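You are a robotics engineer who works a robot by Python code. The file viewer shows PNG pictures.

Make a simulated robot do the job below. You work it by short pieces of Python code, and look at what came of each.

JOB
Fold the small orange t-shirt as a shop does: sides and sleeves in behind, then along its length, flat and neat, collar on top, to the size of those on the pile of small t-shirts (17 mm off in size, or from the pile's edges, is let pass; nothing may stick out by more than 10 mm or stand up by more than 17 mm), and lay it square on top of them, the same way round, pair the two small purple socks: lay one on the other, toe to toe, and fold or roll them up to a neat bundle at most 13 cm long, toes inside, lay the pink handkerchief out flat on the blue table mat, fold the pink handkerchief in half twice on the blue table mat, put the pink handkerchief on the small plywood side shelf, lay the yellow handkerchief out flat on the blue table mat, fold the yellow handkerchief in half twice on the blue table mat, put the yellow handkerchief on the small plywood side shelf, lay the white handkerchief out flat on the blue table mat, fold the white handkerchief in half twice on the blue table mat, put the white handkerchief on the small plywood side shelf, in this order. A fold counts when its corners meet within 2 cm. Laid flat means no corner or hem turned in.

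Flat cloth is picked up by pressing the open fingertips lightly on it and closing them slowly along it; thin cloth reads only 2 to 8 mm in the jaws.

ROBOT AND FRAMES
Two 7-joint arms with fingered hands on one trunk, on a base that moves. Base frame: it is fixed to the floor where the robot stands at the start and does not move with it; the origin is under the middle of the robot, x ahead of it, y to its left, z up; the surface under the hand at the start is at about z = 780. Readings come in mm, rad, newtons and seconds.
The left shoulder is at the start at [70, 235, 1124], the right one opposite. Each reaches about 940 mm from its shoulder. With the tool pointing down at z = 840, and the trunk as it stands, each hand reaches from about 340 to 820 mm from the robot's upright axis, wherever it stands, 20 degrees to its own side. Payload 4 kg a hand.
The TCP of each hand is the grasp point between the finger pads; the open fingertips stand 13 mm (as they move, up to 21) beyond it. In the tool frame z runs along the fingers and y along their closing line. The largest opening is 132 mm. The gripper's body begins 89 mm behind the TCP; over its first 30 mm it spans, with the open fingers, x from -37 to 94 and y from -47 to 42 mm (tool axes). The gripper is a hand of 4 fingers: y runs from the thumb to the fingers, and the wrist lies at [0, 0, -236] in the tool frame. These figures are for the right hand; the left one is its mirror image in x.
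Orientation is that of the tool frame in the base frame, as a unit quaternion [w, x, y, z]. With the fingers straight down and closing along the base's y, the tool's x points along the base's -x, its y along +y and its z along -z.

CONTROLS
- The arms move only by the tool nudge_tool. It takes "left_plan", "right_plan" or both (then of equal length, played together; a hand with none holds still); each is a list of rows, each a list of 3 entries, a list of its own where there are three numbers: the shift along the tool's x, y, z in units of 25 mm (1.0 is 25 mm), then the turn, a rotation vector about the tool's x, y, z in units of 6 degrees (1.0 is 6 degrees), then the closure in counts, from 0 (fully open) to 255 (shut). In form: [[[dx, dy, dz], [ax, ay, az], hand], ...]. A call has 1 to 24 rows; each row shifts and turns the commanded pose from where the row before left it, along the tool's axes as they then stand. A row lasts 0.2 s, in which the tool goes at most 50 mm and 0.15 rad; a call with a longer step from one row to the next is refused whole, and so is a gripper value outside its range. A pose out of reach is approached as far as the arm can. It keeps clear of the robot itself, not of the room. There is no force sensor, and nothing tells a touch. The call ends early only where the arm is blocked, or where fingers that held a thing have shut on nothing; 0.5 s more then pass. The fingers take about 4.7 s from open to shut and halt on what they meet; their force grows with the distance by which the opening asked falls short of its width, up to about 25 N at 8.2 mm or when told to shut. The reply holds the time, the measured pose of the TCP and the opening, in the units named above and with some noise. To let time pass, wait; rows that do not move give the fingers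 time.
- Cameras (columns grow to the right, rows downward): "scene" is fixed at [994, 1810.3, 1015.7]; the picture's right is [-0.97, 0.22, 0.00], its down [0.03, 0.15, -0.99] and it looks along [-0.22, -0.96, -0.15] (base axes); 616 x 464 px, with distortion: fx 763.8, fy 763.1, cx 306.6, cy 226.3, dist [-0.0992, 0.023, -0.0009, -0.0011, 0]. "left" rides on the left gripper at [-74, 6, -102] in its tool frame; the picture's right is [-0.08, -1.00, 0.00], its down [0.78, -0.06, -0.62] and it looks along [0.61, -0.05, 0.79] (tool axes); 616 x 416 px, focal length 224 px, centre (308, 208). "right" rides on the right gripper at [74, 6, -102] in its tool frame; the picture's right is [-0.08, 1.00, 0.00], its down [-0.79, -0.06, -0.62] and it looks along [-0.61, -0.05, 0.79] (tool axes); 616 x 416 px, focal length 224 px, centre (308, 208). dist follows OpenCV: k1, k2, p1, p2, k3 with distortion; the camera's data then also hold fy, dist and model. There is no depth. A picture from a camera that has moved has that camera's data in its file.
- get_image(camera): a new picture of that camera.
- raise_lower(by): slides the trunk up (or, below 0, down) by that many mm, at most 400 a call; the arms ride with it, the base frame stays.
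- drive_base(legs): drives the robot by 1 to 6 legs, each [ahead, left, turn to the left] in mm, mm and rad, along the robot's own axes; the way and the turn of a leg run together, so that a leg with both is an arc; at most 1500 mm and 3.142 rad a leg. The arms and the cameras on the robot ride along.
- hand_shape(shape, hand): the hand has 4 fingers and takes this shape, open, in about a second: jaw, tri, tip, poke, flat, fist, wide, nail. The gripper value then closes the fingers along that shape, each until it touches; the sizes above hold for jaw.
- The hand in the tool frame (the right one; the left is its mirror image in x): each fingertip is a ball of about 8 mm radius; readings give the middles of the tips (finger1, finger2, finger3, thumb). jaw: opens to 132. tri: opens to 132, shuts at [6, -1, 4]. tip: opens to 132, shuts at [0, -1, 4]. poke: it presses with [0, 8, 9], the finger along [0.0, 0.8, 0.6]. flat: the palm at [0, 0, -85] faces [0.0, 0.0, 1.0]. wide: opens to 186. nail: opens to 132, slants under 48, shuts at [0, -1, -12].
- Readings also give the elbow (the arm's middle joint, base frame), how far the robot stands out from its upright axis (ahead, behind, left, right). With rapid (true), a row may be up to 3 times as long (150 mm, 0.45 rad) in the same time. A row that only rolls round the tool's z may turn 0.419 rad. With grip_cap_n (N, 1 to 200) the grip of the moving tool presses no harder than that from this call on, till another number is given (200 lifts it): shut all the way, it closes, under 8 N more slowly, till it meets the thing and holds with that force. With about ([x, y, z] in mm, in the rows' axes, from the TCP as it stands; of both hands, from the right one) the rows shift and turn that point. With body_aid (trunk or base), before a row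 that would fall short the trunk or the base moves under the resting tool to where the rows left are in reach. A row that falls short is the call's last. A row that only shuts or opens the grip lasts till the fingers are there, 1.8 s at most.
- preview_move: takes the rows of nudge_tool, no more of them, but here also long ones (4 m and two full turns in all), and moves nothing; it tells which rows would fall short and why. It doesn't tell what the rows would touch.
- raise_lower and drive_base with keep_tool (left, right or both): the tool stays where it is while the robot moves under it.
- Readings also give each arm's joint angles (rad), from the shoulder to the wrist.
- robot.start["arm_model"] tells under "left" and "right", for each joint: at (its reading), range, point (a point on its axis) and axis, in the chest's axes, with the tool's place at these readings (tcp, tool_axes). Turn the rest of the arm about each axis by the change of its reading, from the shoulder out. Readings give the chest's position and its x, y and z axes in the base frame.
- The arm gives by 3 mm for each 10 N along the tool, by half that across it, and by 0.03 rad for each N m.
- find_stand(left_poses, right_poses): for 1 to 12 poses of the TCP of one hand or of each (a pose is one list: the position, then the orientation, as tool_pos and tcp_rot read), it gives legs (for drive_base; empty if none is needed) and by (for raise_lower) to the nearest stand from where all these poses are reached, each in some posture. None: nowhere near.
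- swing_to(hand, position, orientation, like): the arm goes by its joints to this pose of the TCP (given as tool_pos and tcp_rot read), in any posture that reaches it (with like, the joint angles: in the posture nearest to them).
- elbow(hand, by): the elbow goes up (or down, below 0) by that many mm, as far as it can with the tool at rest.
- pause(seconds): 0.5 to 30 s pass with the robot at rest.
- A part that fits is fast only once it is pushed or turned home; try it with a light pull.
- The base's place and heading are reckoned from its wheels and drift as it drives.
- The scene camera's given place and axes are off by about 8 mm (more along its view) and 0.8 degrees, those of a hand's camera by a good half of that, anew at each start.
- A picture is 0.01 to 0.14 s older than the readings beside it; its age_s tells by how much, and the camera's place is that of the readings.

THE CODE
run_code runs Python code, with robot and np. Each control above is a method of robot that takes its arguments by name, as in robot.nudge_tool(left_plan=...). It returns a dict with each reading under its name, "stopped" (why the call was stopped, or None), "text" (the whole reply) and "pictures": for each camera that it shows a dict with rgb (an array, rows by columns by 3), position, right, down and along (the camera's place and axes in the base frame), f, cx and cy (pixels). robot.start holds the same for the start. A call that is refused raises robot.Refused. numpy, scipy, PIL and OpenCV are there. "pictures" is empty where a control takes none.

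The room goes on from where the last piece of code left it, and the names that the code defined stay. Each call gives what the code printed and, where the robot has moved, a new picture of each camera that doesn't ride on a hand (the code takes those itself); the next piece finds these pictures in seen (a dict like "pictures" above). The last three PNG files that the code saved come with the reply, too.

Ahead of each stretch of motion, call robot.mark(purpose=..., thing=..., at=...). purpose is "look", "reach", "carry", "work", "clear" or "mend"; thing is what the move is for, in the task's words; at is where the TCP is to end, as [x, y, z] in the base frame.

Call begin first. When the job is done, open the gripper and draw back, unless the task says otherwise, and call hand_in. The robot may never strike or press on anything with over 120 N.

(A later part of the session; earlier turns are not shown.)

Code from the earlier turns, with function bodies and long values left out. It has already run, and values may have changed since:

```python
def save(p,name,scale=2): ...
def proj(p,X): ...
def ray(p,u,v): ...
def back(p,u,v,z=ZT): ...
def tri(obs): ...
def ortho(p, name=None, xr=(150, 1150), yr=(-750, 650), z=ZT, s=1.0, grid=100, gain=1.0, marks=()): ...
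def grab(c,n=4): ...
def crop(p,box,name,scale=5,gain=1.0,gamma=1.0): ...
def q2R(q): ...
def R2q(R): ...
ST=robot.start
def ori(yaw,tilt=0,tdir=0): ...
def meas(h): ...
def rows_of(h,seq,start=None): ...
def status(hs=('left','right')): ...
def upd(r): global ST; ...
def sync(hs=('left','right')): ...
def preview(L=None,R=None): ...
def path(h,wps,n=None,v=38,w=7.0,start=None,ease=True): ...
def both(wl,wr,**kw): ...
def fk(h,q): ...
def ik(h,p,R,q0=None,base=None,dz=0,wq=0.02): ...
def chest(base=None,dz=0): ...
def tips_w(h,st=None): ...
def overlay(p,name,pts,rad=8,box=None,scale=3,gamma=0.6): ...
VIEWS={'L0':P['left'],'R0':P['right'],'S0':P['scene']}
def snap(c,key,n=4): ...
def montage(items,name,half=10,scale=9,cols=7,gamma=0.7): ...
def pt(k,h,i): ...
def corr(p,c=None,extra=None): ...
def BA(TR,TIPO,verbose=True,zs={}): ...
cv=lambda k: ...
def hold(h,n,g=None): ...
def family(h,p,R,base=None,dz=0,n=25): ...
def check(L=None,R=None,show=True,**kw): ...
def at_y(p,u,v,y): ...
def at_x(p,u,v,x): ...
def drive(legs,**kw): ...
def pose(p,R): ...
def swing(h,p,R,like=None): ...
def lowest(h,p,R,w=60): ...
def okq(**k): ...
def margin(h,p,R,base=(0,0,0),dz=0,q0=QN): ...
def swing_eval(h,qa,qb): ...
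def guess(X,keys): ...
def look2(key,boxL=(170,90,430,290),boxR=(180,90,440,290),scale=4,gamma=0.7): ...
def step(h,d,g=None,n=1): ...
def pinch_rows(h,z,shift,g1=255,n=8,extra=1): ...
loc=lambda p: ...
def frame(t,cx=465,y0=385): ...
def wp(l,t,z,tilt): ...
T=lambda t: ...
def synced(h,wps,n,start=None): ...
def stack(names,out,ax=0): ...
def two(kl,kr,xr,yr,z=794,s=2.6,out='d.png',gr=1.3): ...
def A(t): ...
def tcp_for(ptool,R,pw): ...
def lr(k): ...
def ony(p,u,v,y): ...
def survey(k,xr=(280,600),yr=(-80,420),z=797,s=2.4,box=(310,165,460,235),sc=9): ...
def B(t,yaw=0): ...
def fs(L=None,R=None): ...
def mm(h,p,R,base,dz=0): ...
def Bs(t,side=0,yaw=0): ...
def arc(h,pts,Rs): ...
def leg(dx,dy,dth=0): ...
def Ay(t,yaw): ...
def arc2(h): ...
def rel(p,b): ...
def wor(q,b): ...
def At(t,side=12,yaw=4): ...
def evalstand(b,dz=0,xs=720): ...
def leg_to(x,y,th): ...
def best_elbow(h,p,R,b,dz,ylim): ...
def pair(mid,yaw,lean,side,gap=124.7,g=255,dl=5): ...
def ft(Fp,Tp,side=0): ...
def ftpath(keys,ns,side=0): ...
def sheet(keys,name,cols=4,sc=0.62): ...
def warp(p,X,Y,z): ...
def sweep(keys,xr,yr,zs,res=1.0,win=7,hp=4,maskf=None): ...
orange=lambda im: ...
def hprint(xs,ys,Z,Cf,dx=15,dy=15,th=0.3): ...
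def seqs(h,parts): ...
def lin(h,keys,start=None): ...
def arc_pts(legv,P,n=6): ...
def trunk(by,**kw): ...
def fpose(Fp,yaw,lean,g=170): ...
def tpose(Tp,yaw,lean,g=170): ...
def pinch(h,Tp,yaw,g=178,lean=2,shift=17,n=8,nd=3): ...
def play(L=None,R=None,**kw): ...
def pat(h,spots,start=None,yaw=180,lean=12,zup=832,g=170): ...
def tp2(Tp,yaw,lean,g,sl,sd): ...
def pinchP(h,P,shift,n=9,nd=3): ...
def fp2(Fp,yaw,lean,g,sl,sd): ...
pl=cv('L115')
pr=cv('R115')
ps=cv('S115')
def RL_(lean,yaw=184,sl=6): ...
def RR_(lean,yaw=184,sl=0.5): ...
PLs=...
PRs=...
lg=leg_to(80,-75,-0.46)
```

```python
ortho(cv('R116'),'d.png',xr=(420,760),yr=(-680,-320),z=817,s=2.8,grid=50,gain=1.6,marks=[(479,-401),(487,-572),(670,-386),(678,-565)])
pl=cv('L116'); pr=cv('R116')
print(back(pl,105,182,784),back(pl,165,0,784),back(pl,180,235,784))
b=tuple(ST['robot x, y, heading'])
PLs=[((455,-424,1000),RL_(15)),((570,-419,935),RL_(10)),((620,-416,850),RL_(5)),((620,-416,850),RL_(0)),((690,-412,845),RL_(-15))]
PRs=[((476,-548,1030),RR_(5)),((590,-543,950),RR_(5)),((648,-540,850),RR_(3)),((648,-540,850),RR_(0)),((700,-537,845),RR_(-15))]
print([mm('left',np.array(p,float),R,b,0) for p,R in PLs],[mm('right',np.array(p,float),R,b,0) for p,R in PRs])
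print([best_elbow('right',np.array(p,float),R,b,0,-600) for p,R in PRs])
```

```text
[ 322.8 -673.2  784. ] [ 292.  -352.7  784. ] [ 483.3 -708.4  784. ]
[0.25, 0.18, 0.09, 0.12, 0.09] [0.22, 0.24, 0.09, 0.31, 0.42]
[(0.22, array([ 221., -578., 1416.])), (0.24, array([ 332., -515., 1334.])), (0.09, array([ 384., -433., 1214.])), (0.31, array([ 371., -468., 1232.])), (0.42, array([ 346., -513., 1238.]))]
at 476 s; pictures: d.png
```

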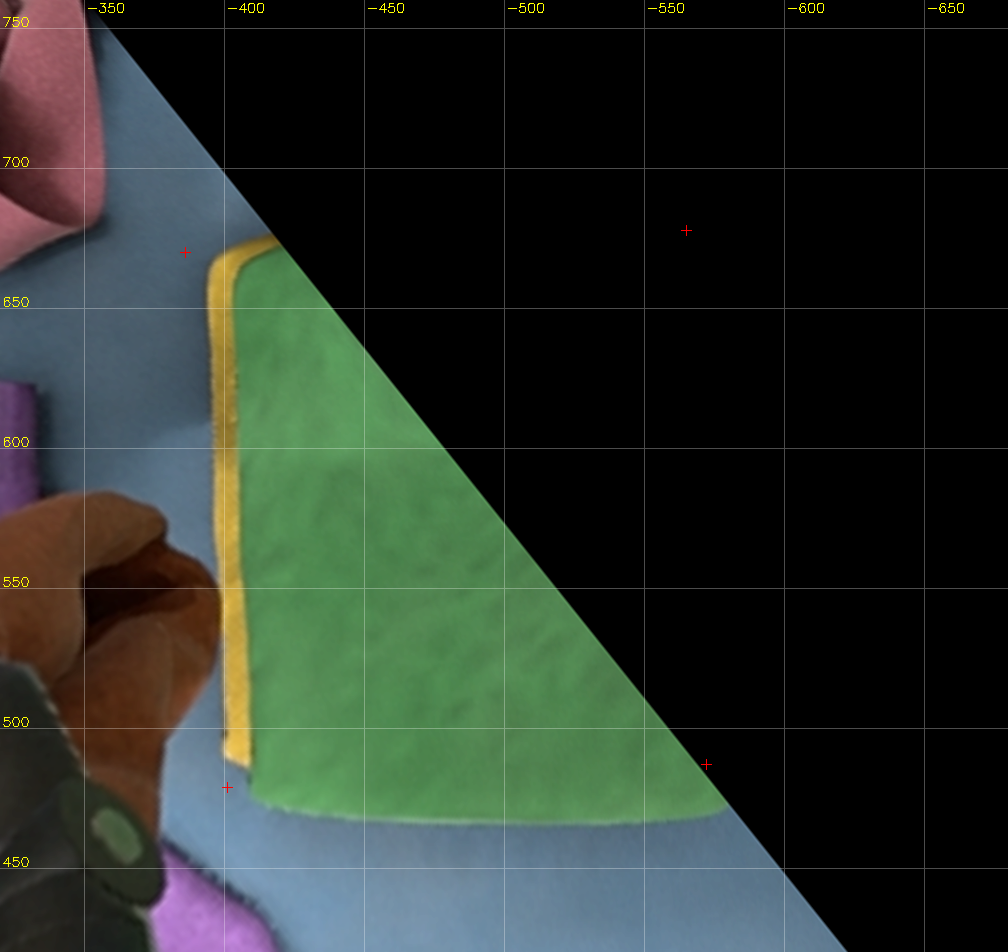

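```python
robot.mark(purpose='carry',thing='small orange t-shirt',at=[460,-494,1015])
YW=181
eL=((452,-432,1003),RL_(12,YW),255); eR=((466,-555,1031),RR_(3,YW),255)
def midpose(h,e,f):
    s=lin(h,[e+(10,)]); return s[int(f*10)-1]
mL=midpose('left',eL,0.5); mR=midpose('right',eR,0.5)
c=(mL[0]+mR[0])/2; d=mR[0]-mL[0]; print(np.linalg.norm(d)); d*=127/np.linalg.norm(d)
mL=(c-d/2,mL[1],255); mR=(c+d/2,mR[1],255)
L=synced('left',[mL,eL],9); R=synced('right',[mR,eR],9)
print([round(np.linalg.norm(a[0]-b_[0])) for a,b_ in zip(L,R)])
play(L=L,R=R)
robot.pause(seconds=0.5)
snap('left','L117',n=6); snap('right','R117',n=6); lr('117')
snap('scene','S117',n=12); crop(VIEWS['S117'],(220,85,350,200),'s.png',scale=9,gamma=0.6)
```

```text
120.62828233876166
[126, 126, 127, 127, 127, 127, 127, 127, 127]
left pos [ 451.7 -433.2 1003.4] err [-0.3 -1.2  0.4] rot err deg [ 0.  -0.1  0.1] w 1.8 g 255 
   q [1.991, -0.199, -1.951, 1.318, -0.998, 0.642, 0.499] elbow [481.0, -97.0, 1375.0] 
   tips [[-23.2, -3.6, -1.4], [0.8, 17.0, 6.5], [22.9, 6.0, 3.5], [0.5, 0.0, -0.7]]
right pos [ 465.6 -555.7 1030.8] err [-0.4 -0.7 -0.2] rot err deg [-0.1 -0.2  0.4] w 0.0 g 255 
   q [2.196, 0.705, -2.201, 1.721, -1.346, 0.445, -1.1] elbow [184.0, -599.0, 1398.0] 
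   tips [[23.2, -4.3, 0.1], [0.4, 16.9, 8.0], [-22.2, -0.4, 2.2], [0.0, 1.4, -1.4]]
t 479.1 base [77.0, -68.7, -0.412] chest [92.9, -80.1, 1250.1] stopped None
at 480 s; pictures: scene, lr.png, s.png
```

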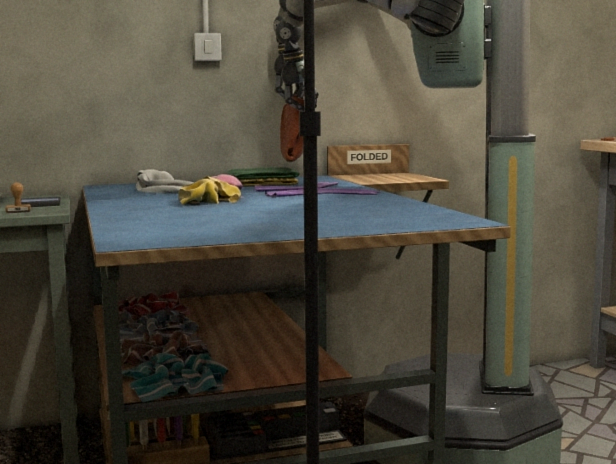

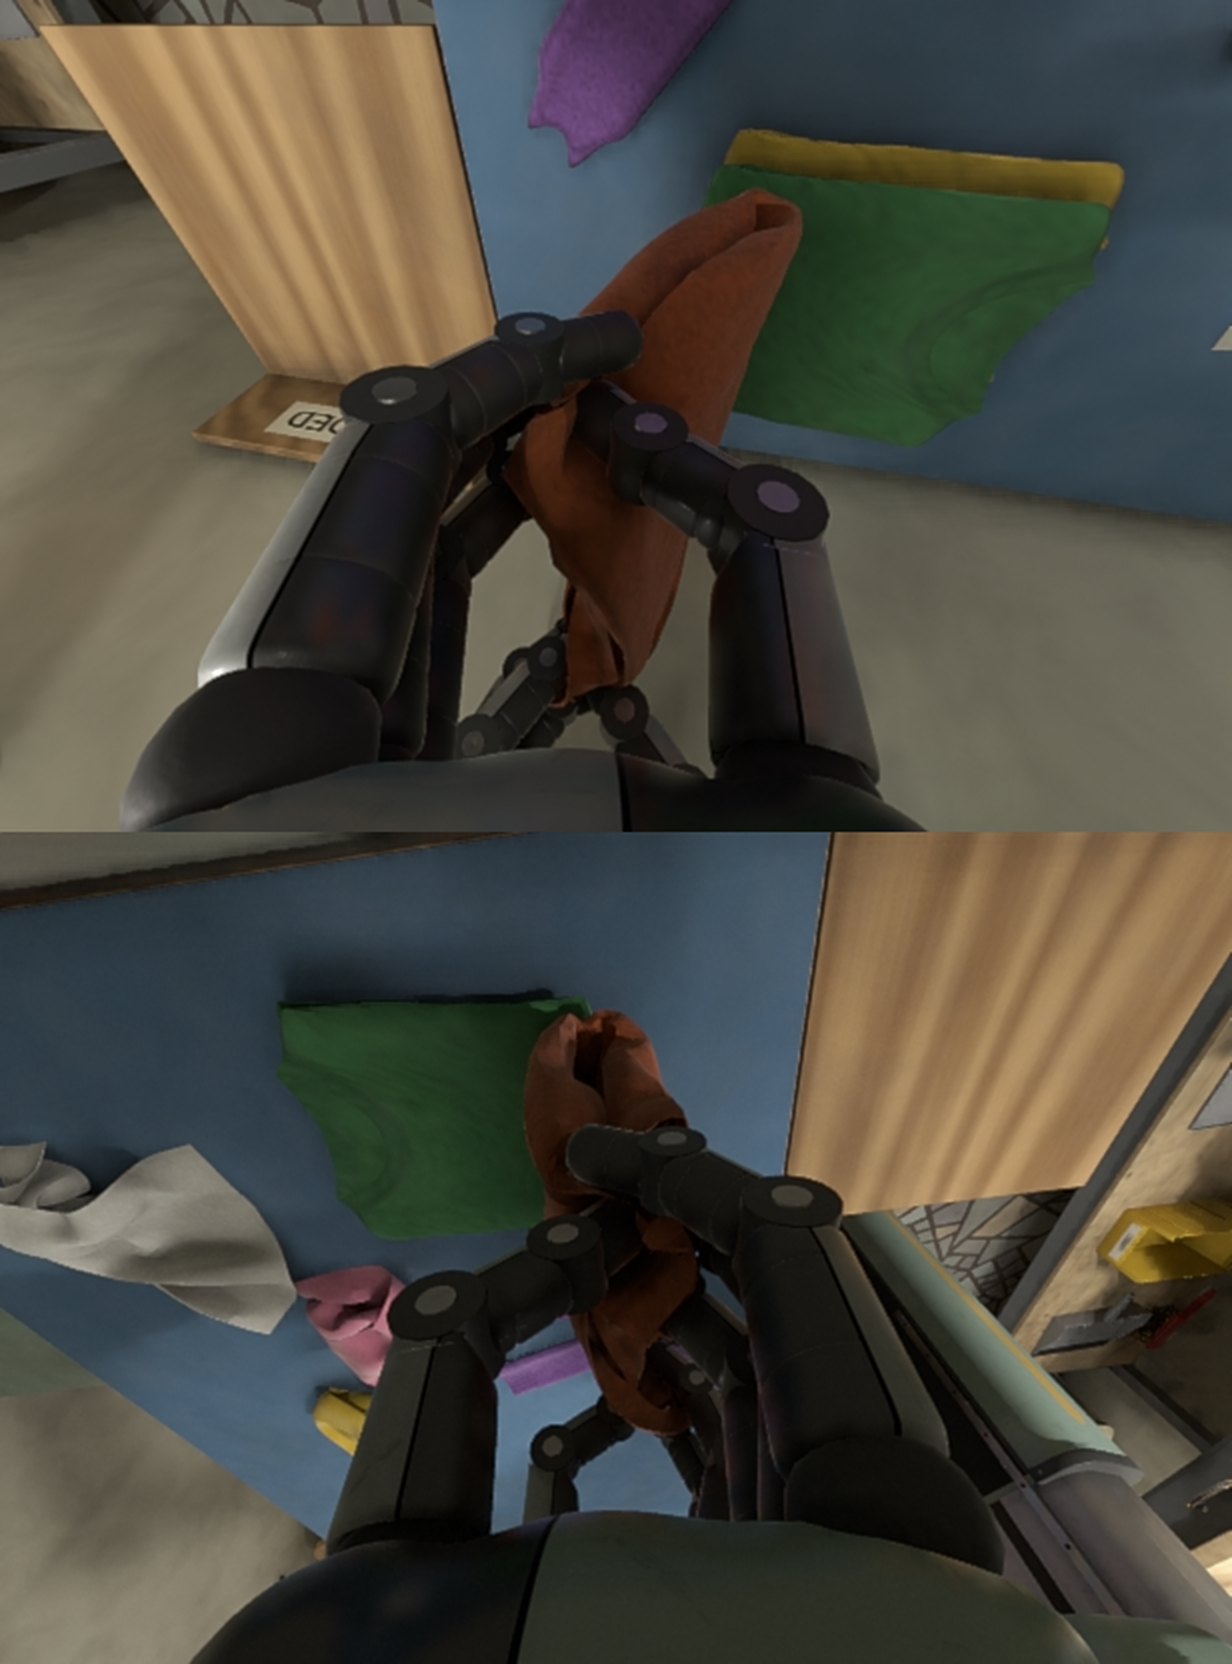

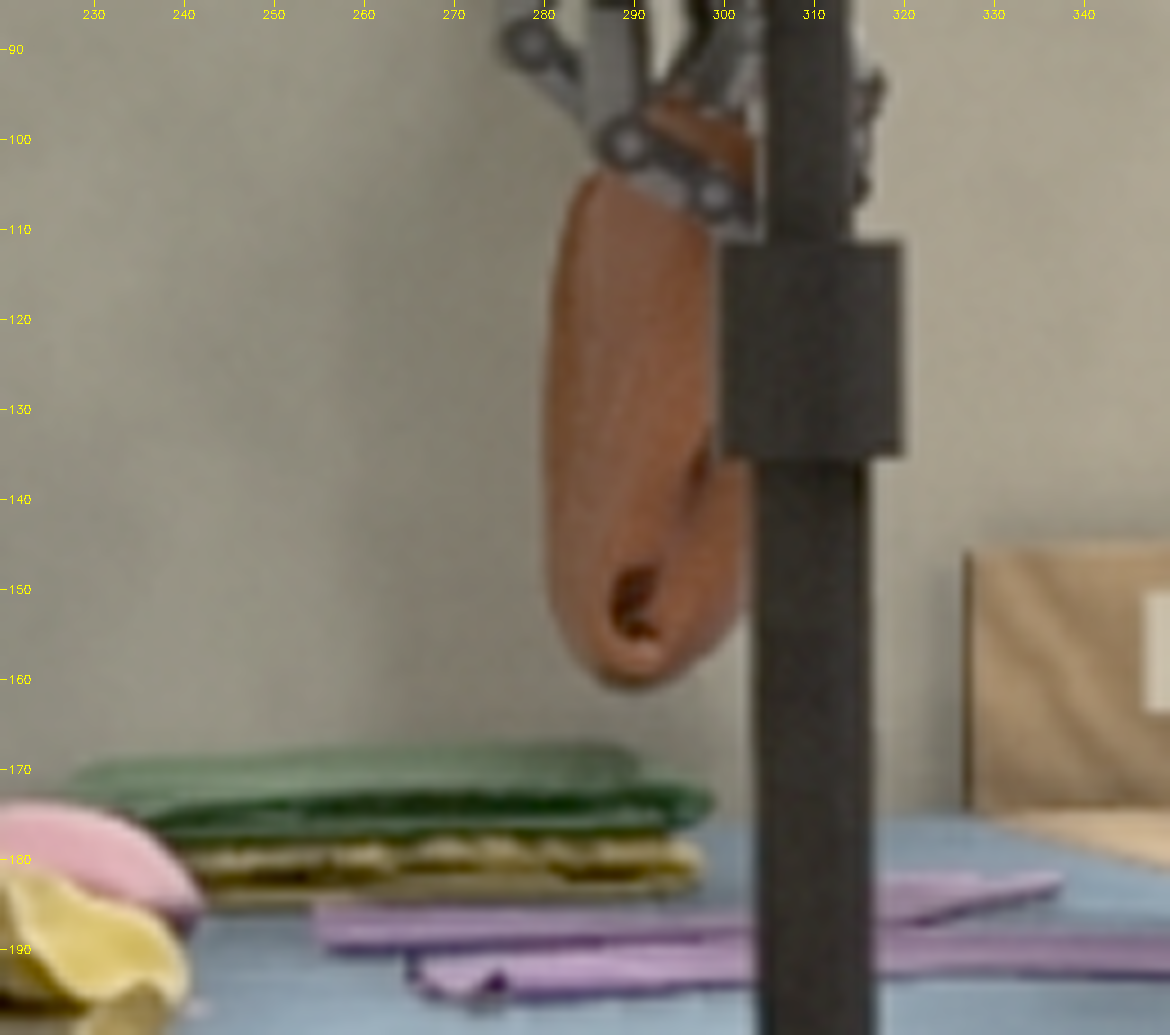

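```python
two('L117','R117',(400,740),(-660,-340),z=817,s=2.4,gr=1.6)
pl=cv('L117'); pr=cv('R117'); ps=cv('S117')
for z in (850,860,870):
    print(z,'L',np.round(back(pl,386,99,z)),'R',np.round(back(pr,296,92,z)))
print('pile L',[np.round(back(pl,u,v,815)) for u,v in [(362,84),(556,104),(545,143),(490,207),(458,223)]])
print('pile R',[np.round(back(pr,u,v,815)) for u,v in [(294,85),(140,87),(140,121),(169,184),(187,204)]])
print('wall',[np.round(back(pr,u,v,784)) for u,v in [(0,38),(100,21),(200,3)]])
print(np.round(proj(ps,np.array([[472,-409,818],[473,-581,818],[452,-433,1003],[466,-556,1031]])),1))
print(tri([(pl,386,99),(ps,290,158)]))
crop(VIEWS['R117'],(230,70,380,220),'r.png',scale=7,gamma=0.5)
```

```text
850 L [ 501. -415.  850.] R [ 468. -576.  850.]
860 L [ 500. -412.  860.] R [ 468. -578.  860.]
870 L [ 498. -409.  870.] R [ 468. -580.  870.]
pile L [array([ 475., -413.,  815.]), array([ 667., -407.,  815.]), array([ 685., -446.,  815.]), array([ 686., -544.,  815.]), array([ 664., -584.,  815.])]
pile R [array([ 470., -578.,  815.]), array([ 662., -584.,  815.]), array([ 682., -544.,  815.]), array([ 685., -444.,  815.]), array([ 671., -402.,  815.])]
wall [array([ 816., -638.,  784.]), array([ 692., -649.,  784.]), array([ 572., -661.,  784.])]
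[[299.3 173. ]
 [286.7 168.5]
 [303.1 110.7]
 [289.6 101.6]]
(array([ 499.3, -410.8,  863.7]), [array([0.1, 0. ]), array([0., 0.])])
at 480 s; pictures: _b.png, d.png, r.png
```

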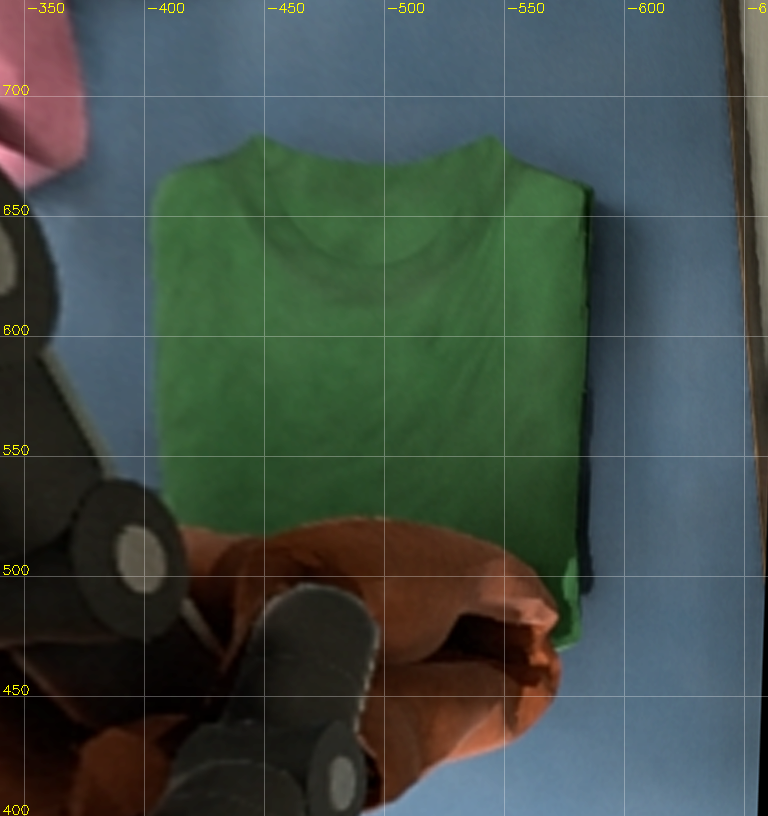

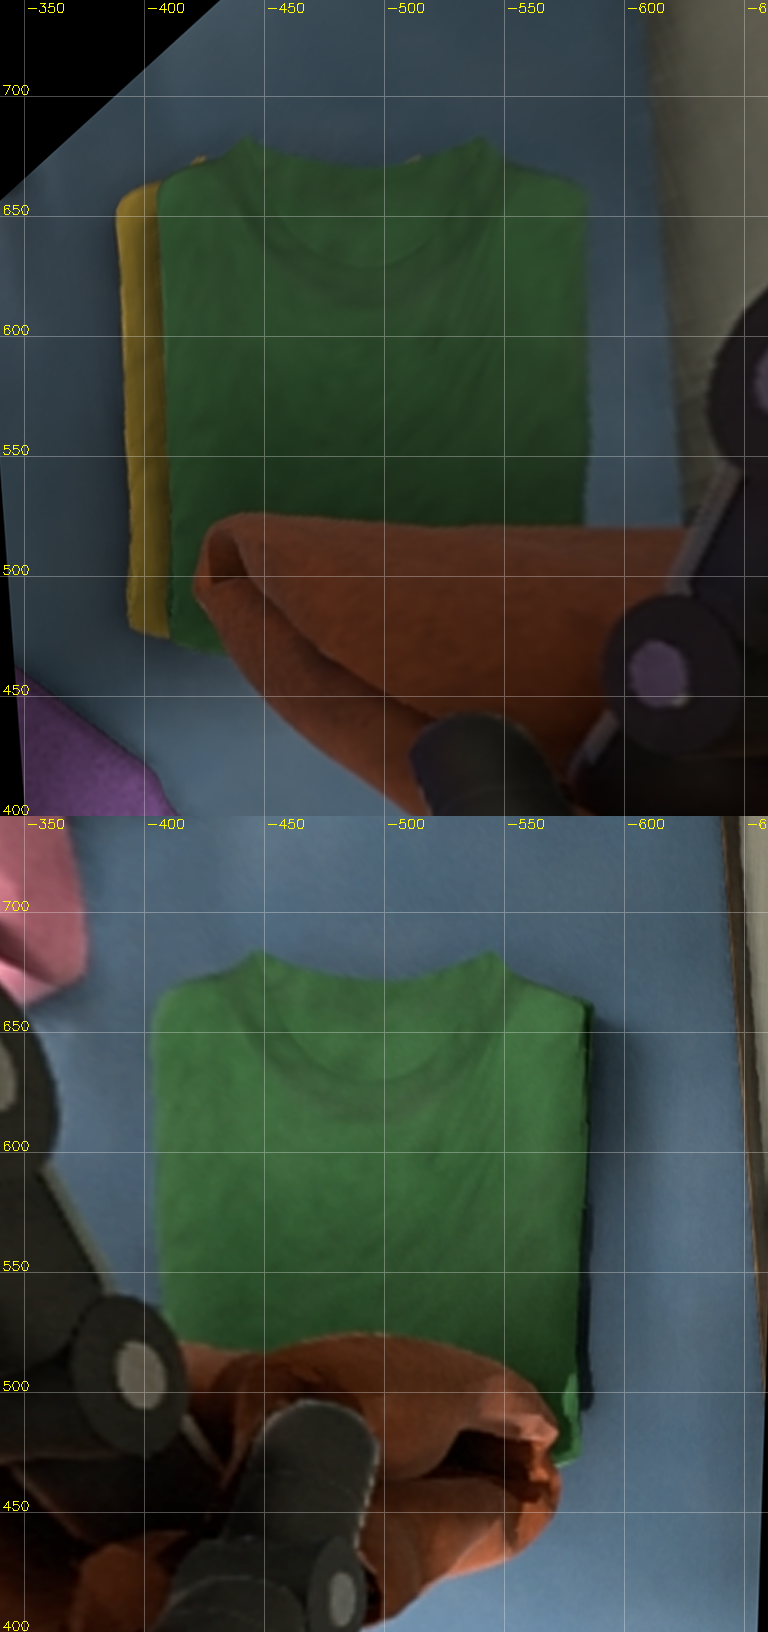

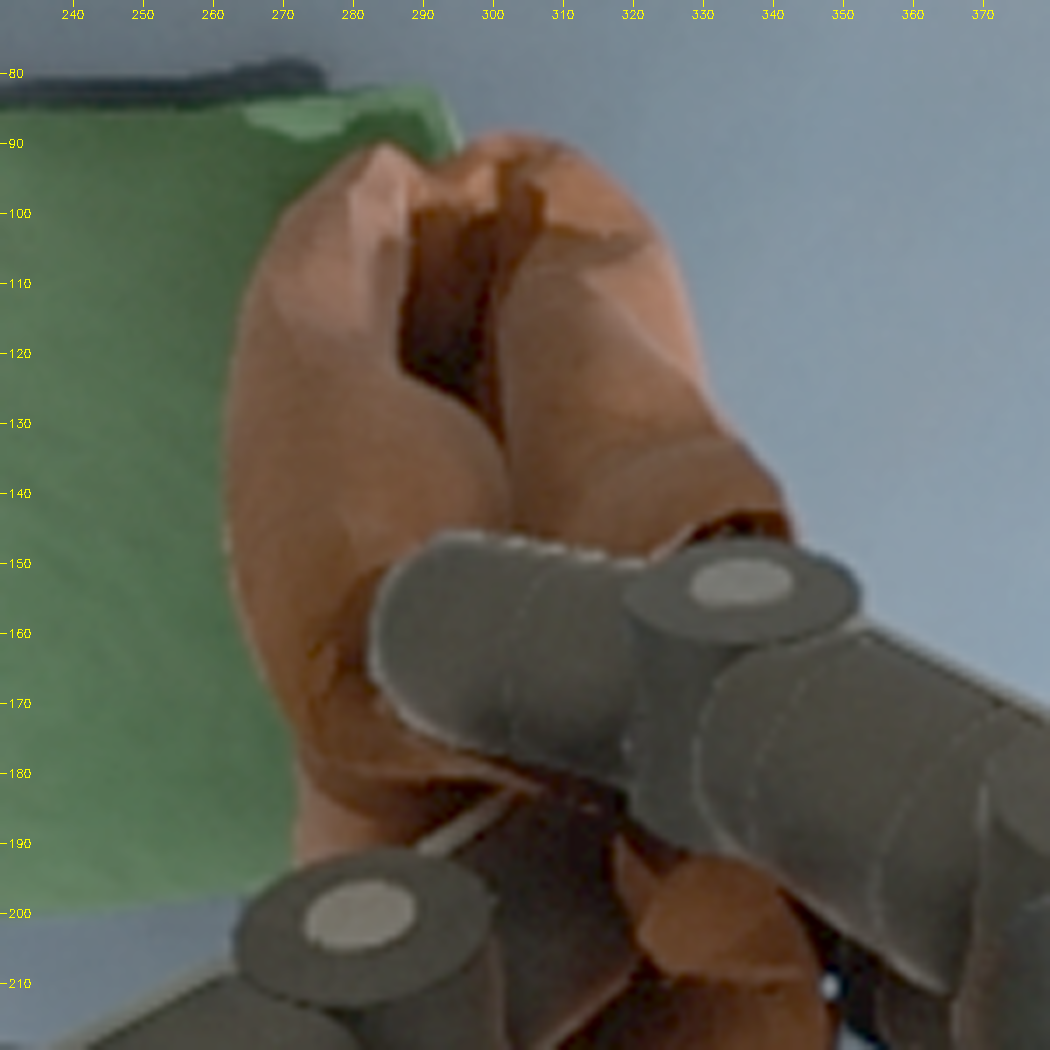

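```python
robot.mark(purpose='carry',thing='small orange t-shirt',at=[575,-494,935])
L=lin('left',[((430,-431,990),RL_(14,YW),255,3),((429,-431,968),RL_(14,YW),255,3),((452,-431,966),RL_(14,YW),255,3)])
R=lin('right',[((446,-554,1022),RR_(3,YW),255,3),((452,-554,1007),RR_(3,YW),255,3),((474,-554,992),RR_(4,YW),255,3)])
def arcp(r,a,y,z0=821,x0=476): return np.array([x0+r*np.sin(np.radians(a)),y,z0+r*np.cos(np.radians(a))])
for a in (3,14,25,36,46):
    L.append((arcp(145+a*0.05,a-4,-431),RL_(14-a*0.1,YW),255)); R.append((arcp(170,a+2,-554),RR_(4,YW),255))
print([round(np.linalg.norm(a[0]-b_[0])) for a,b_ in zip(L,R)])
play(L=L,R=R)
snap('left','L118',n=6); snap('right','R118',n=6); two('L118','R118',(400,740),(-660,-340),z=832,s=2.4,gr=1.6)
snap('scene','S118',n=12); crop(VIEWS['S118'],(210,100,330,200),'s.png',scale=9,gamma=0.6)
```

```text
[127, 128, 128, 129, 130, 131, 130, 129, 128, 127, 126, 126, 126, 126]
left pos [ 574.6 -431.4  930.6] err [ 0.  -0.4  0.1] rot err deg [-0.1  0.2 -0.1] w 1.8 g 255 
   q [1.838, -0.271, -2.22, 0.937, -0.925, 0.754, 0.234] elbow [484.0, -119.1, 1318.1] 
   tips [[-23.2, -3.6, -1.4], [0.8, 17.0, 6.5], [22.9, 6.0, 3.5], [0.5, 0.0, -0.7]]
right pos [ 602.  -553.9  935.3] err [-0.3  0.1  0.5] rot err deg [0.2 0.  0.2] w 0.0 g 255 
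   q [1.864, 0.281, -2.29, 1.033, -1.21, 0.583, -1.267] elbow [322.0, -514.9, 1327.8] 
   tips [[23.2, -4.3, 0.1], [0.4, 16.9, 8.0], [-22.2, -0.4, 2.2], [0.0, 1.4, -1.4]]
t 482.9 base [77.0, -68.7, -0.412] chest [95.0, -80.0, 1250.3] stopped None
at 484 s; pictures: scene, _b.png, d.png, s.png
```

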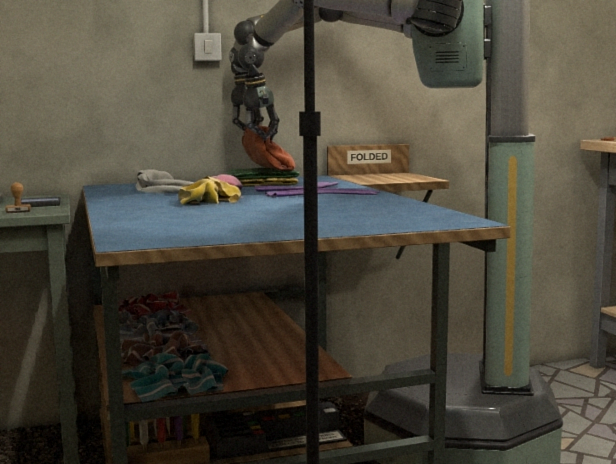

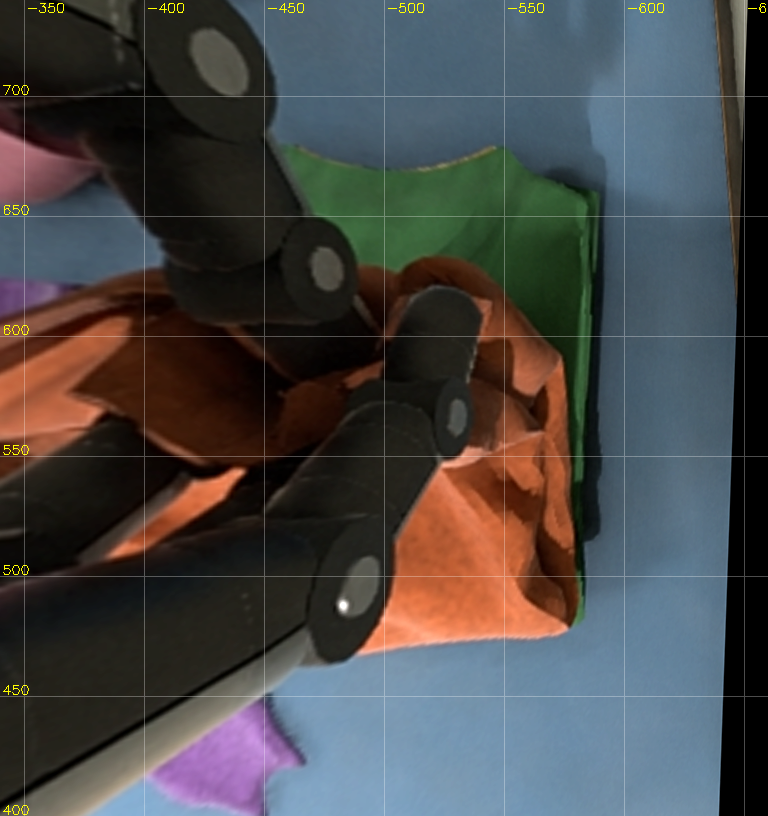

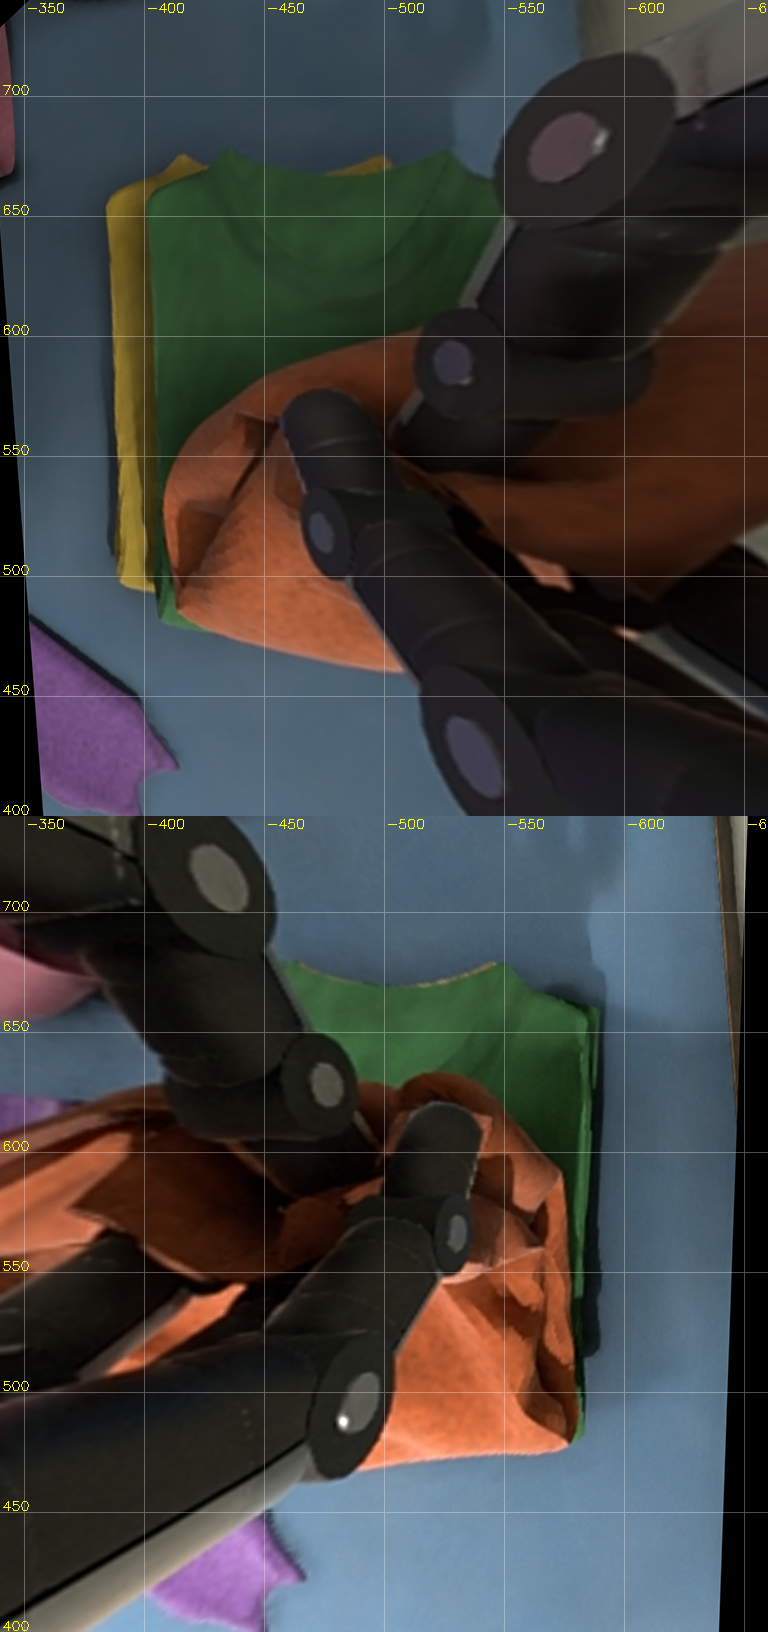

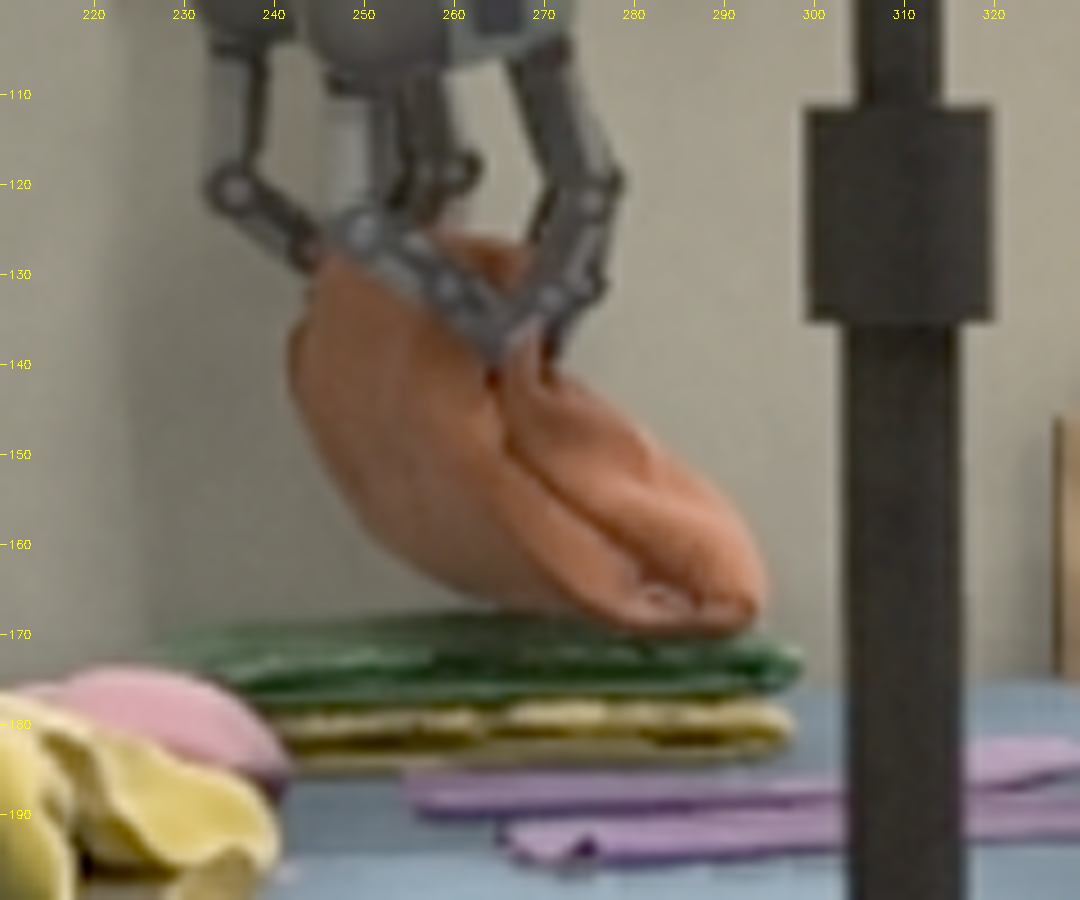

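```python
robot.mark(purpose='carry',thing='small orange t-shirt',at=[630,-492,850])
wl=[((603,-430,895),RL_(8,YW),255),((619,-429,850),RL_(4,YW),255)]
wr=[((628,-553,895),RR_(3,YW),255),((641,-552,850),RR_(0,YW),255)]
L,R=both(wl,wr,n=6)
play(L=L,R=R)
snap('left','L119',n=6); snap('right','R119',n=6); lr('119')
snap('scene','S119',n=12); crop(VIEWS['S119'],(200,120,320,200),'s.png',scale=9,gamma=0.6)
```

```text
left pos [ 618.3 -429.3  852.3] err [-0.7 -0.3  2.3] rot err deg [0.2 0.3 0.1] w 1.8 g 255 
   q [1.676, -0.354, -2.421, 0.735, -0.803, 0.733, 0.227] elbow [473.0, -138.9, 1259.0] 
   tips [[-23.2, -3.6, -1.4], [0.8, 17.0, 6.5], [22.9, 6.0, 3.5], [0.5, 0.0, -0.7]]
right pos [ 640.4 -551.5  852.1] err [-0.6  0.5  2.1] rot err deg [-0.3  0.4  0.1] w 0.0 g 255 
   q [1.663, 0.173, -2.318, 0.784, -1.065, 0.562, -1.276] elbow [351.1, -488.1, 1259.9] 
   tips [[23.2, -4.3, 0.1], [0.4, 16.9, 8.0], [-22.2, -0.4, 2.2], [0.0, 1.4, -1.4]]
t 485.3 base [77.0, -68.7, -0.412] chest [93.7, -79.3, 1250.4] stopped None
at 485 s; pictures: scene, lr.png, s.png
```

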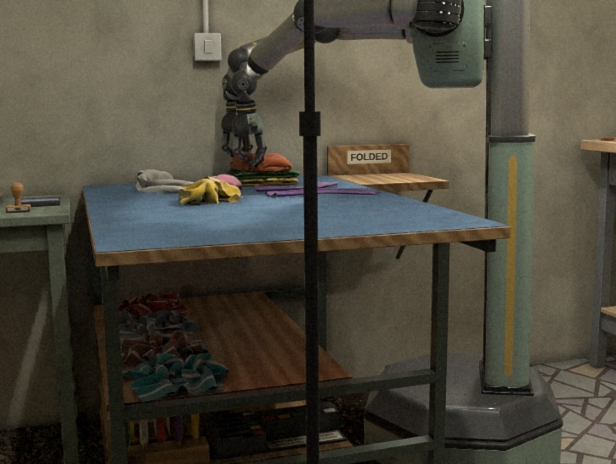

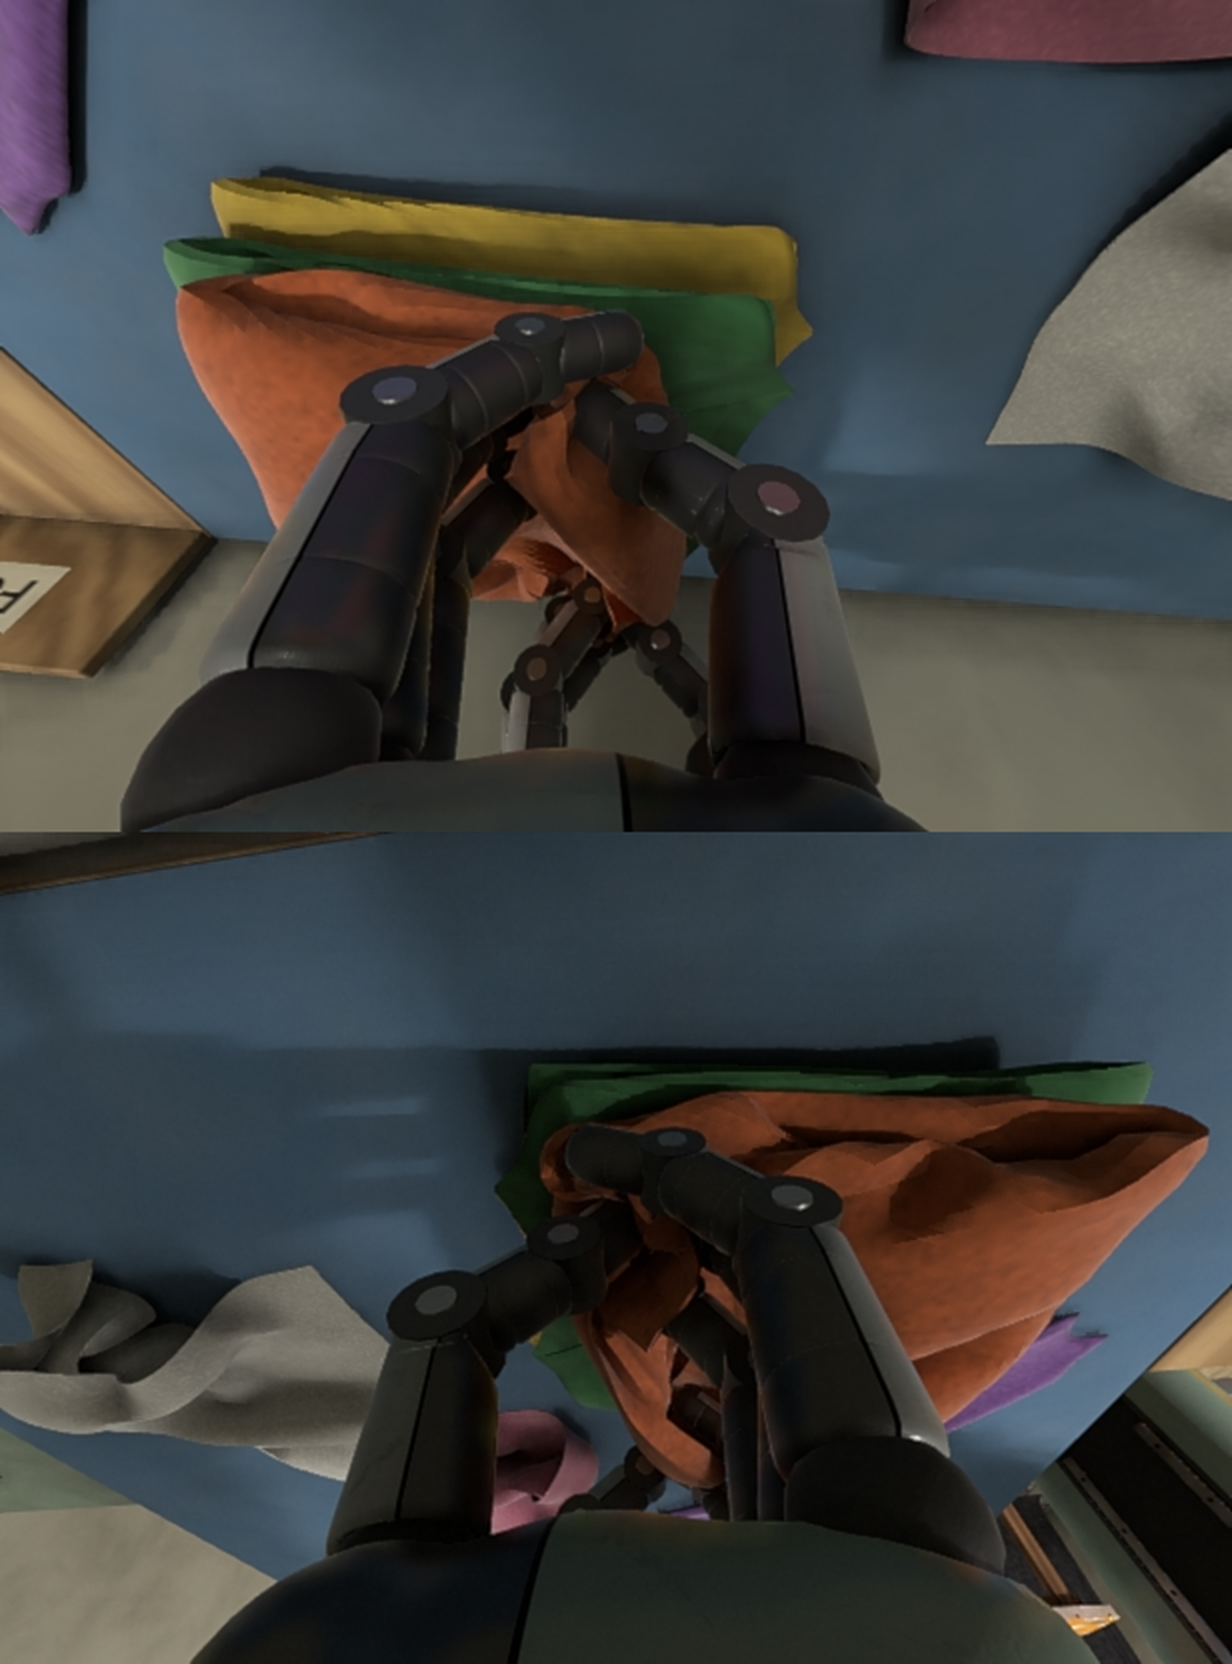

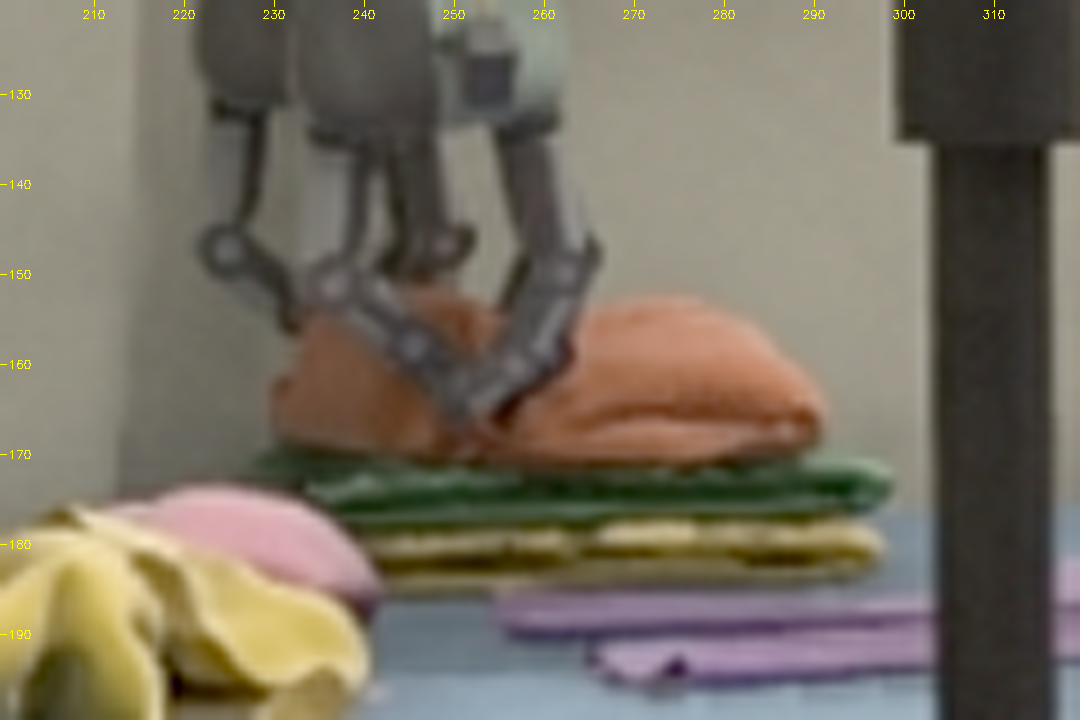

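```python
two('L119','R119',(400,740),(-660,-340),z=840,s=2.4,gr=1.6)
pl=cv('L119'); pr=cv('R119'); ps=cv('S119')
print(tri([(pl,89,146),(ps,290.5,166)]))
for z in (835,845,855): print(z,np.round(back(pr,604,150,z)),np.round(back(pl,89,146,z)))
print(np.round(back(pl,82,123,815)),np.round(back(pr,575,118,815)))
print(np.round(tips_w('left'),1)); print(np.round(tips_w('right'),1))
crop(VIEWS['R119'],(250,100,616,330),'r.png',scale=4,gamma=0.55)
```

```text
(array([ 497. , -413.7,  840.1]), [array([ 1.8, -0.3]), array([ 0.2, -0.2])])
835 [ 462. -564.  835.] [ 490. -418.  835.]
845 [ 476. -569.  845.] [ 502. -411.  845.]
855 [ 490. -574.  855.] [ 514. -404.  855.]
[ 471. -414.  815.] [ 469. -577.  815.]
[[ 621.5 -406.   851.1]
 [ 600.9 -431.   847.2]
 [ 612.5 -452.5  851.6]
 [ 618.4 -429.7  853. ]]
[[ 645.2 -574.6  851.9]
 [ 623.5 -552.2  844.2]
 [ 640.3 -529.3  850. ]
 [ 639.  -551.5  853.5]]
at 485 s; pictures: _b.png, d.png, r.png
```

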